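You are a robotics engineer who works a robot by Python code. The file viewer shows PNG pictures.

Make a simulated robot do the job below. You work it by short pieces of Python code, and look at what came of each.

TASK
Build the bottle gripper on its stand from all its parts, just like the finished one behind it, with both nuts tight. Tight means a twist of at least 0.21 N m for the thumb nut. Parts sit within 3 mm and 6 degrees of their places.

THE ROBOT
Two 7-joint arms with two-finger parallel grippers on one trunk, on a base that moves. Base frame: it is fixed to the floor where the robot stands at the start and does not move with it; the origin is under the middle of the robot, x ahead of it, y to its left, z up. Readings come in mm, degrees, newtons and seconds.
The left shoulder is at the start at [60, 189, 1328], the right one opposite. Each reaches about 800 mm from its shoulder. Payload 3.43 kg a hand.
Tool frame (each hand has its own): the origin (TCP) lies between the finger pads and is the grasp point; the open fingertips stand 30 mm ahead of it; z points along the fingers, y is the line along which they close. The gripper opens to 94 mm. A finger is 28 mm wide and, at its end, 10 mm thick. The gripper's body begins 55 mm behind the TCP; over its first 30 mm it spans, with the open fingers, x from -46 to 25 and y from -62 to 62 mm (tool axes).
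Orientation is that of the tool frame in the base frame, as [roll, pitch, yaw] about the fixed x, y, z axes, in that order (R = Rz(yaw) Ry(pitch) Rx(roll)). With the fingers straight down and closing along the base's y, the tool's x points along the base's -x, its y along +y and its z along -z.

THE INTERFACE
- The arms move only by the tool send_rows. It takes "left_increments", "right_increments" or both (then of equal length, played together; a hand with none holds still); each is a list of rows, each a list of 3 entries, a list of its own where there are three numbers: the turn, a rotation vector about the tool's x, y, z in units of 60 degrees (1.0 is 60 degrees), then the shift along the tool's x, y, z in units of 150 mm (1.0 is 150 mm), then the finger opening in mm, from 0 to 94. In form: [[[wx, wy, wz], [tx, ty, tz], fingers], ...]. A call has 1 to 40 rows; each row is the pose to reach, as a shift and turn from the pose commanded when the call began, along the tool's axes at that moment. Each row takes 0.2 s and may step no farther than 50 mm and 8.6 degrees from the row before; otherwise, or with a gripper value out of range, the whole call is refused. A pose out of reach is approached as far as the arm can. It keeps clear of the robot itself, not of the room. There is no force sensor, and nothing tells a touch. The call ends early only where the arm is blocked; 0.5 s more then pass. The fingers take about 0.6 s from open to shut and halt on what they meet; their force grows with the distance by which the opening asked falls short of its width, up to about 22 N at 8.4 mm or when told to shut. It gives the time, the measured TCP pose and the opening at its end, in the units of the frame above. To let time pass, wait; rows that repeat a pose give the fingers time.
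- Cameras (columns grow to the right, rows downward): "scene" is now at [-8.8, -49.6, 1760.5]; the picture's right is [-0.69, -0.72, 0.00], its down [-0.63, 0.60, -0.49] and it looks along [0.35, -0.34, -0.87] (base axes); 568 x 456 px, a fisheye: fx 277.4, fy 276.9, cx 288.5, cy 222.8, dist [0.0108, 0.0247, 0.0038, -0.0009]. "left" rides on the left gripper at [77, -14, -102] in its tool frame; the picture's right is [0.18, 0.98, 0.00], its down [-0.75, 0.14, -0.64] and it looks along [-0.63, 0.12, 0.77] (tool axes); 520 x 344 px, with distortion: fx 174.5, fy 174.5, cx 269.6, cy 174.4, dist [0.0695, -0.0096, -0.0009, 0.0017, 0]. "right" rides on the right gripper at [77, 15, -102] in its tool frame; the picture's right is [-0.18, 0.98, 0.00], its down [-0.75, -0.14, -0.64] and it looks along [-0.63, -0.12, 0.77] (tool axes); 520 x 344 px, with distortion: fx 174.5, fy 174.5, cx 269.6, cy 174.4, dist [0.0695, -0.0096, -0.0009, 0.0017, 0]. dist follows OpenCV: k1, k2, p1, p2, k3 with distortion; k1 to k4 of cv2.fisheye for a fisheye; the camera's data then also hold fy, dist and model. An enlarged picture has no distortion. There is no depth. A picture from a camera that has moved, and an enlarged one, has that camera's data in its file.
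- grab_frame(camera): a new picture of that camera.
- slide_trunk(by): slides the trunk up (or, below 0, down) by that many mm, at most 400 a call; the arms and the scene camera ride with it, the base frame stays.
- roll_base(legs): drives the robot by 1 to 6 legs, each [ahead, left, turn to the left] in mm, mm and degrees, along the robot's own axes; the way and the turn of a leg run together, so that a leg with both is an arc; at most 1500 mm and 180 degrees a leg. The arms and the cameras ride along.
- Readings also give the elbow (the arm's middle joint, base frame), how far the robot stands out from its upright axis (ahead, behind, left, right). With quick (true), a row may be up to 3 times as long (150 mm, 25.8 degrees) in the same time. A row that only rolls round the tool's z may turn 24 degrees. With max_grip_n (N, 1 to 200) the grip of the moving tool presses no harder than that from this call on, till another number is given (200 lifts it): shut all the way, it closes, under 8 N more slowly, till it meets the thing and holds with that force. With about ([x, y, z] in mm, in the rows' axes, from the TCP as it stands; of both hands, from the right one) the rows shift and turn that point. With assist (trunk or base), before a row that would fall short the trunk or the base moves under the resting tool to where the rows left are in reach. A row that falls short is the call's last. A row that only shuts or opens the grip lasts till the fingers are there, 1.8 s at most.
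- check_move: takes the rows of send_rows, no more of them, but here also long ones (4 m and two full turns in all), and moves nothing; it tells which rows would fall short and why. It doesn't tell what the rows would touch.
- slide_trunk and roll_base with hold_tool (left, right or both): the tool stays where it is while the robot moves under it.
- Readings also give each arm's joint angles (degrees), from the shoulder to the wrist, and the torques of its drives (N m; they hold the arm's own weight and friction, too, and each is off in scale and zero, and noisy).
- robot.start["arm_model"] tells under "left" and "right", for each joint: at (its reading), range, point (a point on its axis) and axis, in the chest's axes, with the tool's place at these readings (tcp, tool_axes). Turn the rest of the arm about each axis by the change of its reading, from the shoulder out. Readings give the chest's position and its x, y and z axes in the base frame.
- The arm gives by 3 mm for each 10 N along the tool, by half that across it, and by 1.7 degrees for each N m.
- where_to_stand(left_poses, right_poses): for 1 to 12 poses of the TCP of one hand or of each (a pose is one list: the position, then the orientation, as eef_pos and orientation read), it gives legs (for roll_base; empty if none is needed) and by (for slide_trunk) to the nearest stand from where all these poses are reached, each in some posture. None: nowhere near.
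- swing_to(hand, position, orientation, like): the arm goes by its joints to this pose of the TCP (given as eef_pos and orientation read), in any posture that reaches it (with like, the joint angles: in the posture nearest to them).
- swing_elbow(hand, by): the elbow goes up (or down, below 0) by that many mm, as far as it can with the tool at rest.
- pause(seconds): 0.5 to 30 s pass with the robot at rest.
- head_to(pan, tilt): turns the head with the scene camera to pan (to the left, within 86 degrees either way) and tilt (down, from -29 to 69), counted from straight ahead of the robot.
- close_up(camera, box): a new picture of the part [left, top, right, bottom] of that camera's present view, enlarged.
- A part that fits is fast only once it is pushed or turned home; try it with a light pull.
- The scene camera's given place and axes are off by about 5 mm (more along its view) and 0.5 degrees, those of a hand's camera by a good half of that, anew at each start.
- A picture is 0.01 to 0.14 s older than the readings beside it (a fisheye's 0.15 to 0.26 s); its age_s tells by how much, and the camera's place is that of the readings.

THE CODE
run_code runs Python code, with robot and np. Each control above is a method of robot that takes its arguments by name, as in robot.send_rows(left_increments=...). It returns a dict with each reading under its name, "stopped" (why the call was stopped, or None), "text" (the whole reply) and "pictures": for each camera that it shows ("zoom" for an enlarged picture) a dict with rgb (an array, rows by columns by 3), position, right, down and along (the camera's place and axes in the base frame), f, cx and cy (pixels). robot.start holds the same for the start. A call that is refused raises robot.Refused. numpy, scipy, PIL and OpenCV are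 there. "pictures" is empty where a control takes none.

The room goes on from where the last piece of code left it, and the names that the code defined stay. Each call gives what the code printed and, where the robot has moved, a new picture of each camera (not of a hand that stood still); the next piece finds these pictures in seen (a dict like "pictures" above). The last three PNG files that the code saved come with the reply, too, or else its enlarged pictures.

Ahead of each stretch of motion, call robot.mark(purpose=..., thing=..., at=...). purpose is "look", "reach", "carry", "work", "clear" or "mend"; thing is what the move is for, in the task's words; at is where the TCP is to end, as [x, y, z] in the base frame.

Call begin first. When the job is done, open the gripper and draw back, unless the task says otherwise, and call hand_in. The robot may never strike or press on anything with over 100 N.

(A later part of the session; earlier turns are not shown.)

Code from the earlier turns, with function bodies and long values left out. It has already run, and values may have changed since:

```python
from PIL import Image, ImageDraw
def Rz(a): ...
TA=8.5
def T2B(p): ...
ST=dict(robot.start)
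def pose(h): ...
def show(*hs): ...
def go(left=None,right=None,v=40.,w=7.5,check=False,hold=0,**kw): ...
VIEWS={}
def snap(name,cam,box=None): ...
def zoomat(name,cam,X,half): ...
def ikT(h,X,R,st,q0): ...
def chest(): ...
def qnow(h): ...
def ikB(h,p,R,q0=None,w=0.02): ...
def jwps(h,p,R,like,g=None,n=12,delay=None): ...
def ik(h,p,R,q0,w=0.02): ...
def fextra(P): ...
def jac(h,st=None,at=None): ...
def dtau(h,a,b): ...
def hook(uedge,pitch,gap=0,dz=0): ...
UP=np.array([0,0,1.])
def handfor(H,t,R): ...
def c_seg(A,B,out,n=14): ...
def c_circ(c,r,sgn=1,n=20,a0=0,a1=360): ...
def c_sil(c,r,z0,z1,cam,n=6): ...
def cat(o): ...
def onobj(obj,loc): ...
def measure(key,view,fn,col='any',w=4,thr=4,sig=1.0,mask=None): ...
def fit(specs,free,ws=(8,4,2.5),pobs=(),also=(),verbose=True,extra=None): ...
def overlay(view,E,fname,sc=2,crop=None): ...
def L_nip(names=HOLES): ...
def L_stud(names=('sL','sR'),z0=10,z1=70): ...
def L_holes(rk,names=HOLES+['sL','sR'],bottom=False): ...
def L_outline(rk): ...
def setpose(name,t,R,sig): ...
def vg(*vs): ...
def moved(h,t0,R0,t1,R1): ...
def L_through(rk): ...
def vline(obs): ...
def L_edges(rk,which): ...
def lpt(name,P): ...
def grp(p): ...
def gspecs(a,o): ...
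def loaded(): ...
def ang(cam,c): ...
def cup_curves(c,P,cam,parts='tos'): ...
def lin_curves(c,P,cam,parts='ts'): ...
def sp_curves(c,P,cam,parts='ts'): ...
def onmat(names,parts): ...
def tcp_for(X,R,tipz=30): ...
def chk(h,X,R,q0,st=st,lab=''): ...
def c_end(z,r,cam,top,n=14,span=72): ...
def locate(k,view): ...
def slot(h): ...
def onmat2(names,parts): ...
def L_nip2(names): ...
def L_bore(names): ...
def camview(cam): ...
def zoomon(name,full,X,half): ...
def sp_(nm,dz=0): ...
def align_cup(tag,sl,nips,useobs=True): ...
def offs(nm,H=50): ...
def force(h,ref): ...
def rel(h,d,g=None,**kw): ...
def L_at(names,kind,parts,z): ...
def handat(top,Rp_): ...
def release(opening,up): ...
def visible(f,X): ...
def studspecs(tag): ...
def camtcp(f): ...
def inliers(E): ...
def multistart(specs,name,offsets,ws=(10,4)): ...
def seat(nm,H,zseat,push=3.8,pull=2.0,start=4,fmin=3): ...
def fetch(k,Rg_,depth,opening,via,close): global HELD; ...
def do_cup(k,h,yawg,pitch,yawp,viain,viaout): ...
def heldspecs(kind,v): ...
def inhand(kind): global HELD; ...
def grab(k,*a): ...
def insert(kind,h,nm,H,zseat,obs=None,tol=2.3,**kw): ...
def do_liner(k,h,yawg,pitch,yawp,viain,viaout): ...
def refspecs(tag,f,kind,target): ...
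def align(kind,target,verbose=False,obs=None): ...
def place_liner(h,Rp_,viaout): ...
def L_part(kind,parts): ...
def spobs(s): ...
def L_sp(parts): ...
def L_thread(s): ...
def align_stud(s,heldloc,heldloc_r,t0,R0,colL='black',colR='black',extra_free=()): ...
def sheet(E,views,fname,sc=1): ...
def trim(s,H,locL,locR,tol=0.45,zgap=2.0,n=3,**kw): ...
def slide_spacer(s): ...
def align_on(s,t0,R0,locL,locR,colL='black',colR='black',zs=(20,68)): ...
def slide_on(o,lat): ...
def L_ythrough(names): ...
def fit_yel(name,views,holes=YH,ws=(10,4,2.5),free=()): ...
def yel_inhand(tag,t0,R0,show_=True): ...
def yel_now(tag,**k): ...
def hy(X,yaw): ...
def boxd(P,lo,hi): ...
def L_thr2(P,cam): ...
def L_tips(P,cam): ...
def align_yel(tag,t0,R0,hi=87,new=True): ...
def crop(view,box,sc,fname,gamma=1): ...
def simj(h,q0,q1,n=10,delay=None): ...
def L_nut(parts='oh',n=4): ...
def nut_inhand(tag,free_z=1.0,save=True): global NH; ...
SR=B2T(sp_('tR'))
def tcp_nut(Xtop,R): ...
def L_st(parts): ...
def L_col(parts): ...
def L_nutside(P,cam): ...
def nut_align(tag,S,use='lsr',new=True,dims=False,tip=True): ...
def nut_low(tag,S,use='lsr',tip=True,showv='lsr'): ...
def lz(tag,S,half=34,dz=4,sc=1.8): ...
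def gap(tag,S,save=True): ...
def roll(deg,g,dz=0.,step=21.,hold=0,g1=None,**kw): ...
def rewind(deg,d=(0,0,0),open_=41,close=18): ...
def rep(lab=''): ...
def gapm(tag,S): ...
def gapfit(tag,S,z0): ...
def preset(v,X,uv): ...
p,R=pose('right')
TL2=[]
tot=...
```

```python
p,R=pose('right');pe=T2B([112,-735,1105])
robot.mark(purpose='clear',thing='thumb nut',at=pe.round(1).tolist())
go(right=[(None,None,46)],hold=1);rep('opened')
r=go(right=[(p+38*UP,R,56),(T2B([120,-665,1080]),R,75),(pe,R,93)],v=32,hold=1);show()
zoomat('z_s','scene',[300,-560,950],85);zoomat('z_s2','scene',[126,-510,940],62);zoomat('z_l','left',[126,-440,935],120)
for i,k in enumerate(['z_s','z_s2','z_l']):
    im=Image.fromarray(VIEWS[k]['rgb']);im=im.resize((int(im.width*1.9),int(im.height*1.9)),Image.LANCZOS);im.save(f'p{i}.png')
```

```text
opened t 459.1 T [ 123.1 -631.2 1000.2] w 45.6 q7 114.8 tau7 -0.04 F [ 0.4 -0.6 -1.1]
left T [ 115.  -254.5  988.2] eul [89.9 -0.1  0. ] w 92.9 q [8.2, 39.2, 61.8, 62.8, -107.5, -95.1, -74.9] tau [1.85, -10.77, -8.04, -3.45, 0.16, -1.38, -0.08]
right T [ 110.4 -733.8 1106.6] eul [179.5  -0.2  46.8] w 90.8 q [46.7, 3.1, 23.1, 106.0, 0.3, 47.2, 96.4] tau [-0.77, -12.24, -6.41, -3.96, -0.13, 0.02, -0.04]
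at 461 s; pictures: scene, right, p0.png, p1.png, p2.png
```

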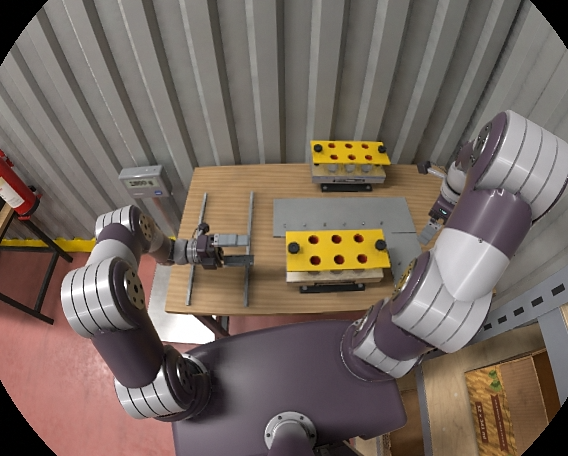

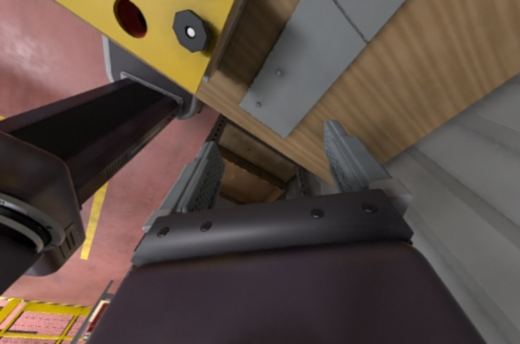

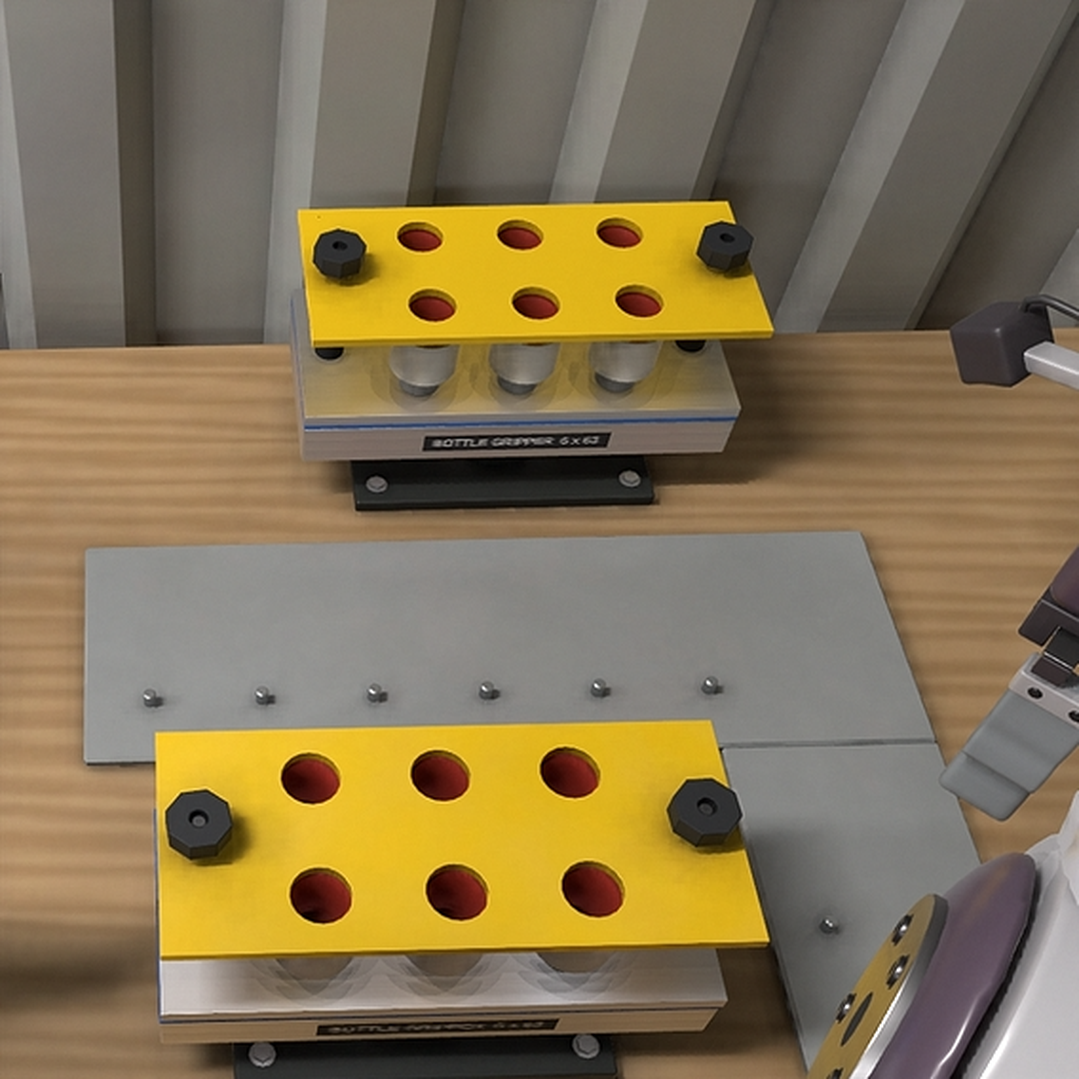

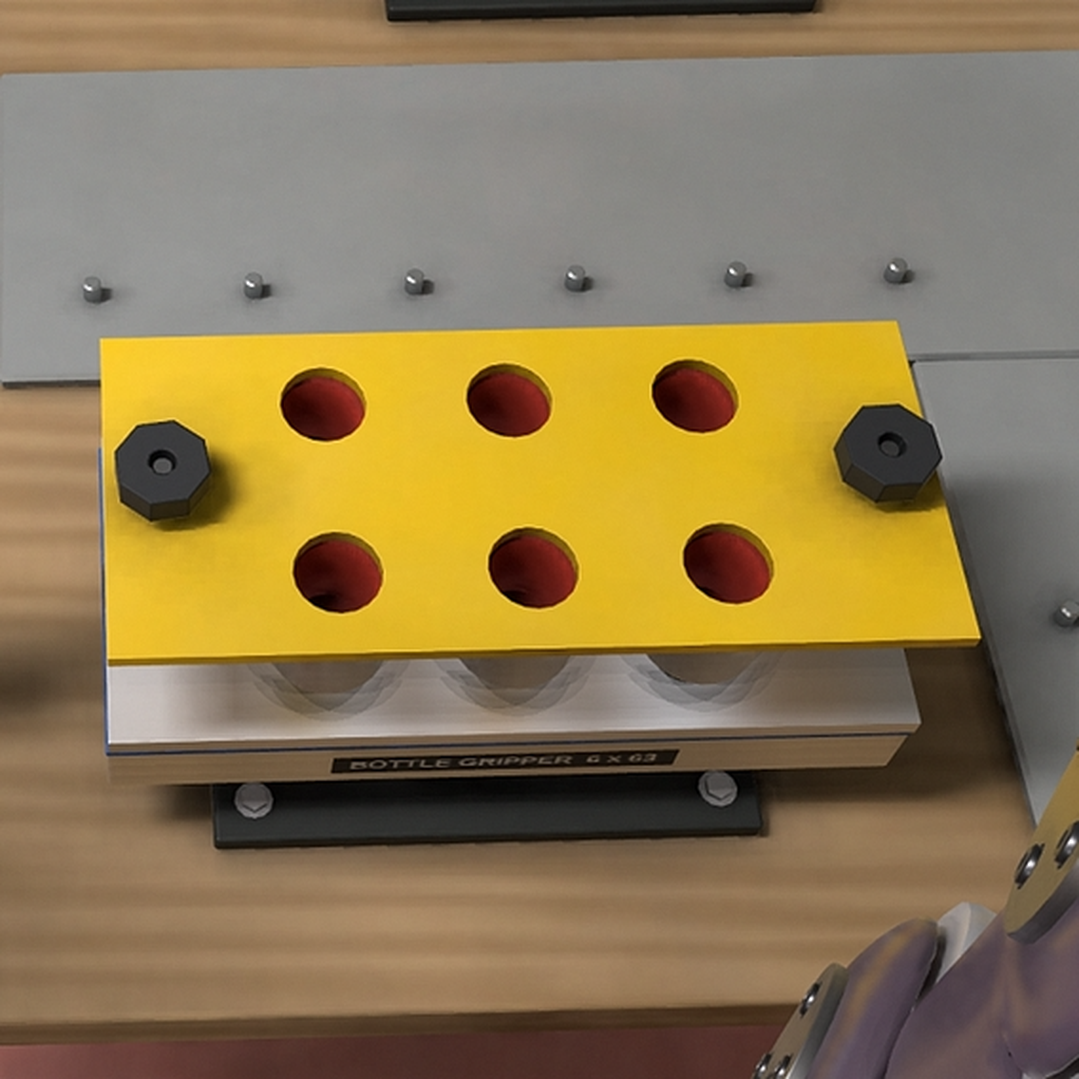

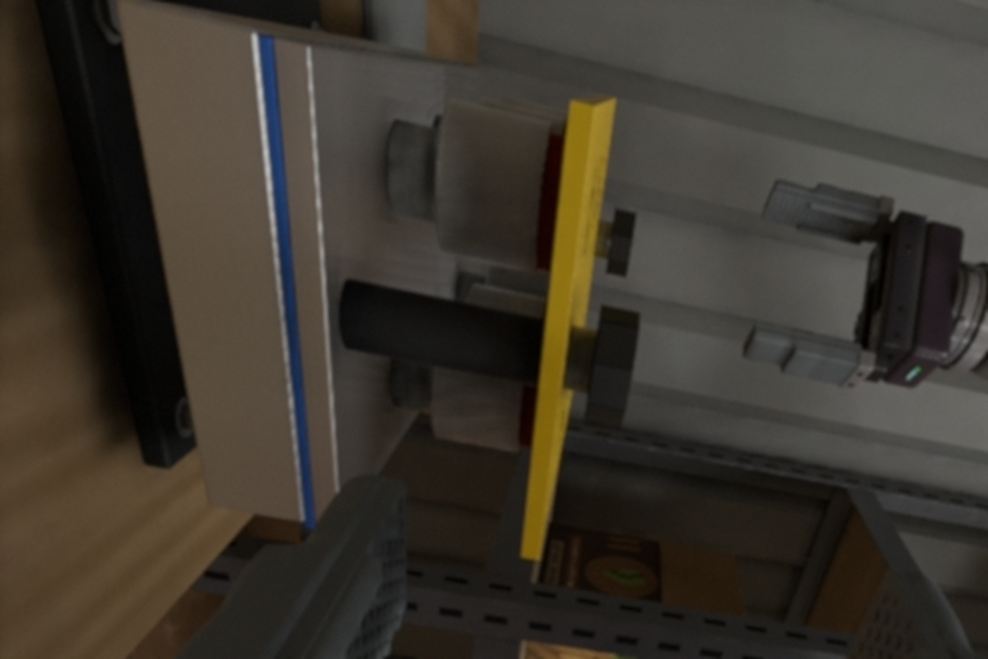

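```python
p,R=pose('left');pe=p+Rz(TA)@np.array([-10,60,30.])
r=go(left=[(pe,R,93)],v=30,check=True)
if 'every row is in reach' in r['text']:
    robot.mark(purpose='clear',thing='bottle gripper',at=pe.round(1).tolist())
    r=go(left=[(pe,R,93)],v=30)
show()
```

```text
4 every row is in reach
left T [ 107.5 -195.1 1018.5] eul [89.8  0.   0. ] w 92.9 q [17.5, 35.6, 60.1, 64.2, -116.0, -99.3, -72.2] tau [1.87, -10.62, -8.38, -3.61, 0.2, -1.35, -0.08]
right T [ 110.5 -733.5 1106.7] eul [179.4  -0.2  46.8] w 90.8 q [46.7, 3.0, 23.1, 106.1, 0.2, 47.1, 96.5] tau [-0.4, -11.25, -6.26, -4.03, -0.02, 0.04, -0.07]
at 463 s; pictures: scene, left
```

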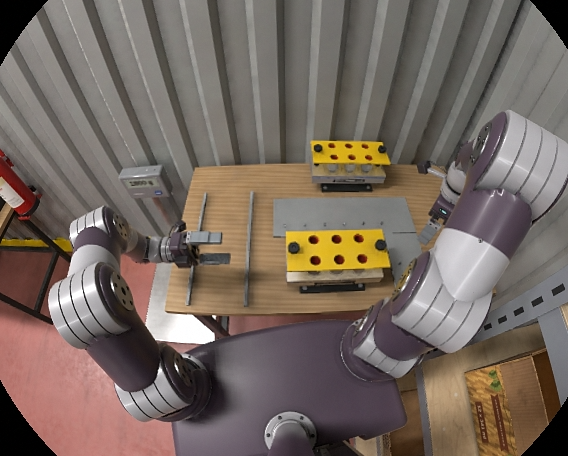

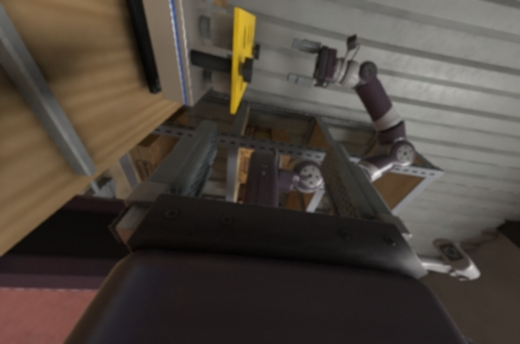

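Request:
hand_in()

```text
Handed in.
```

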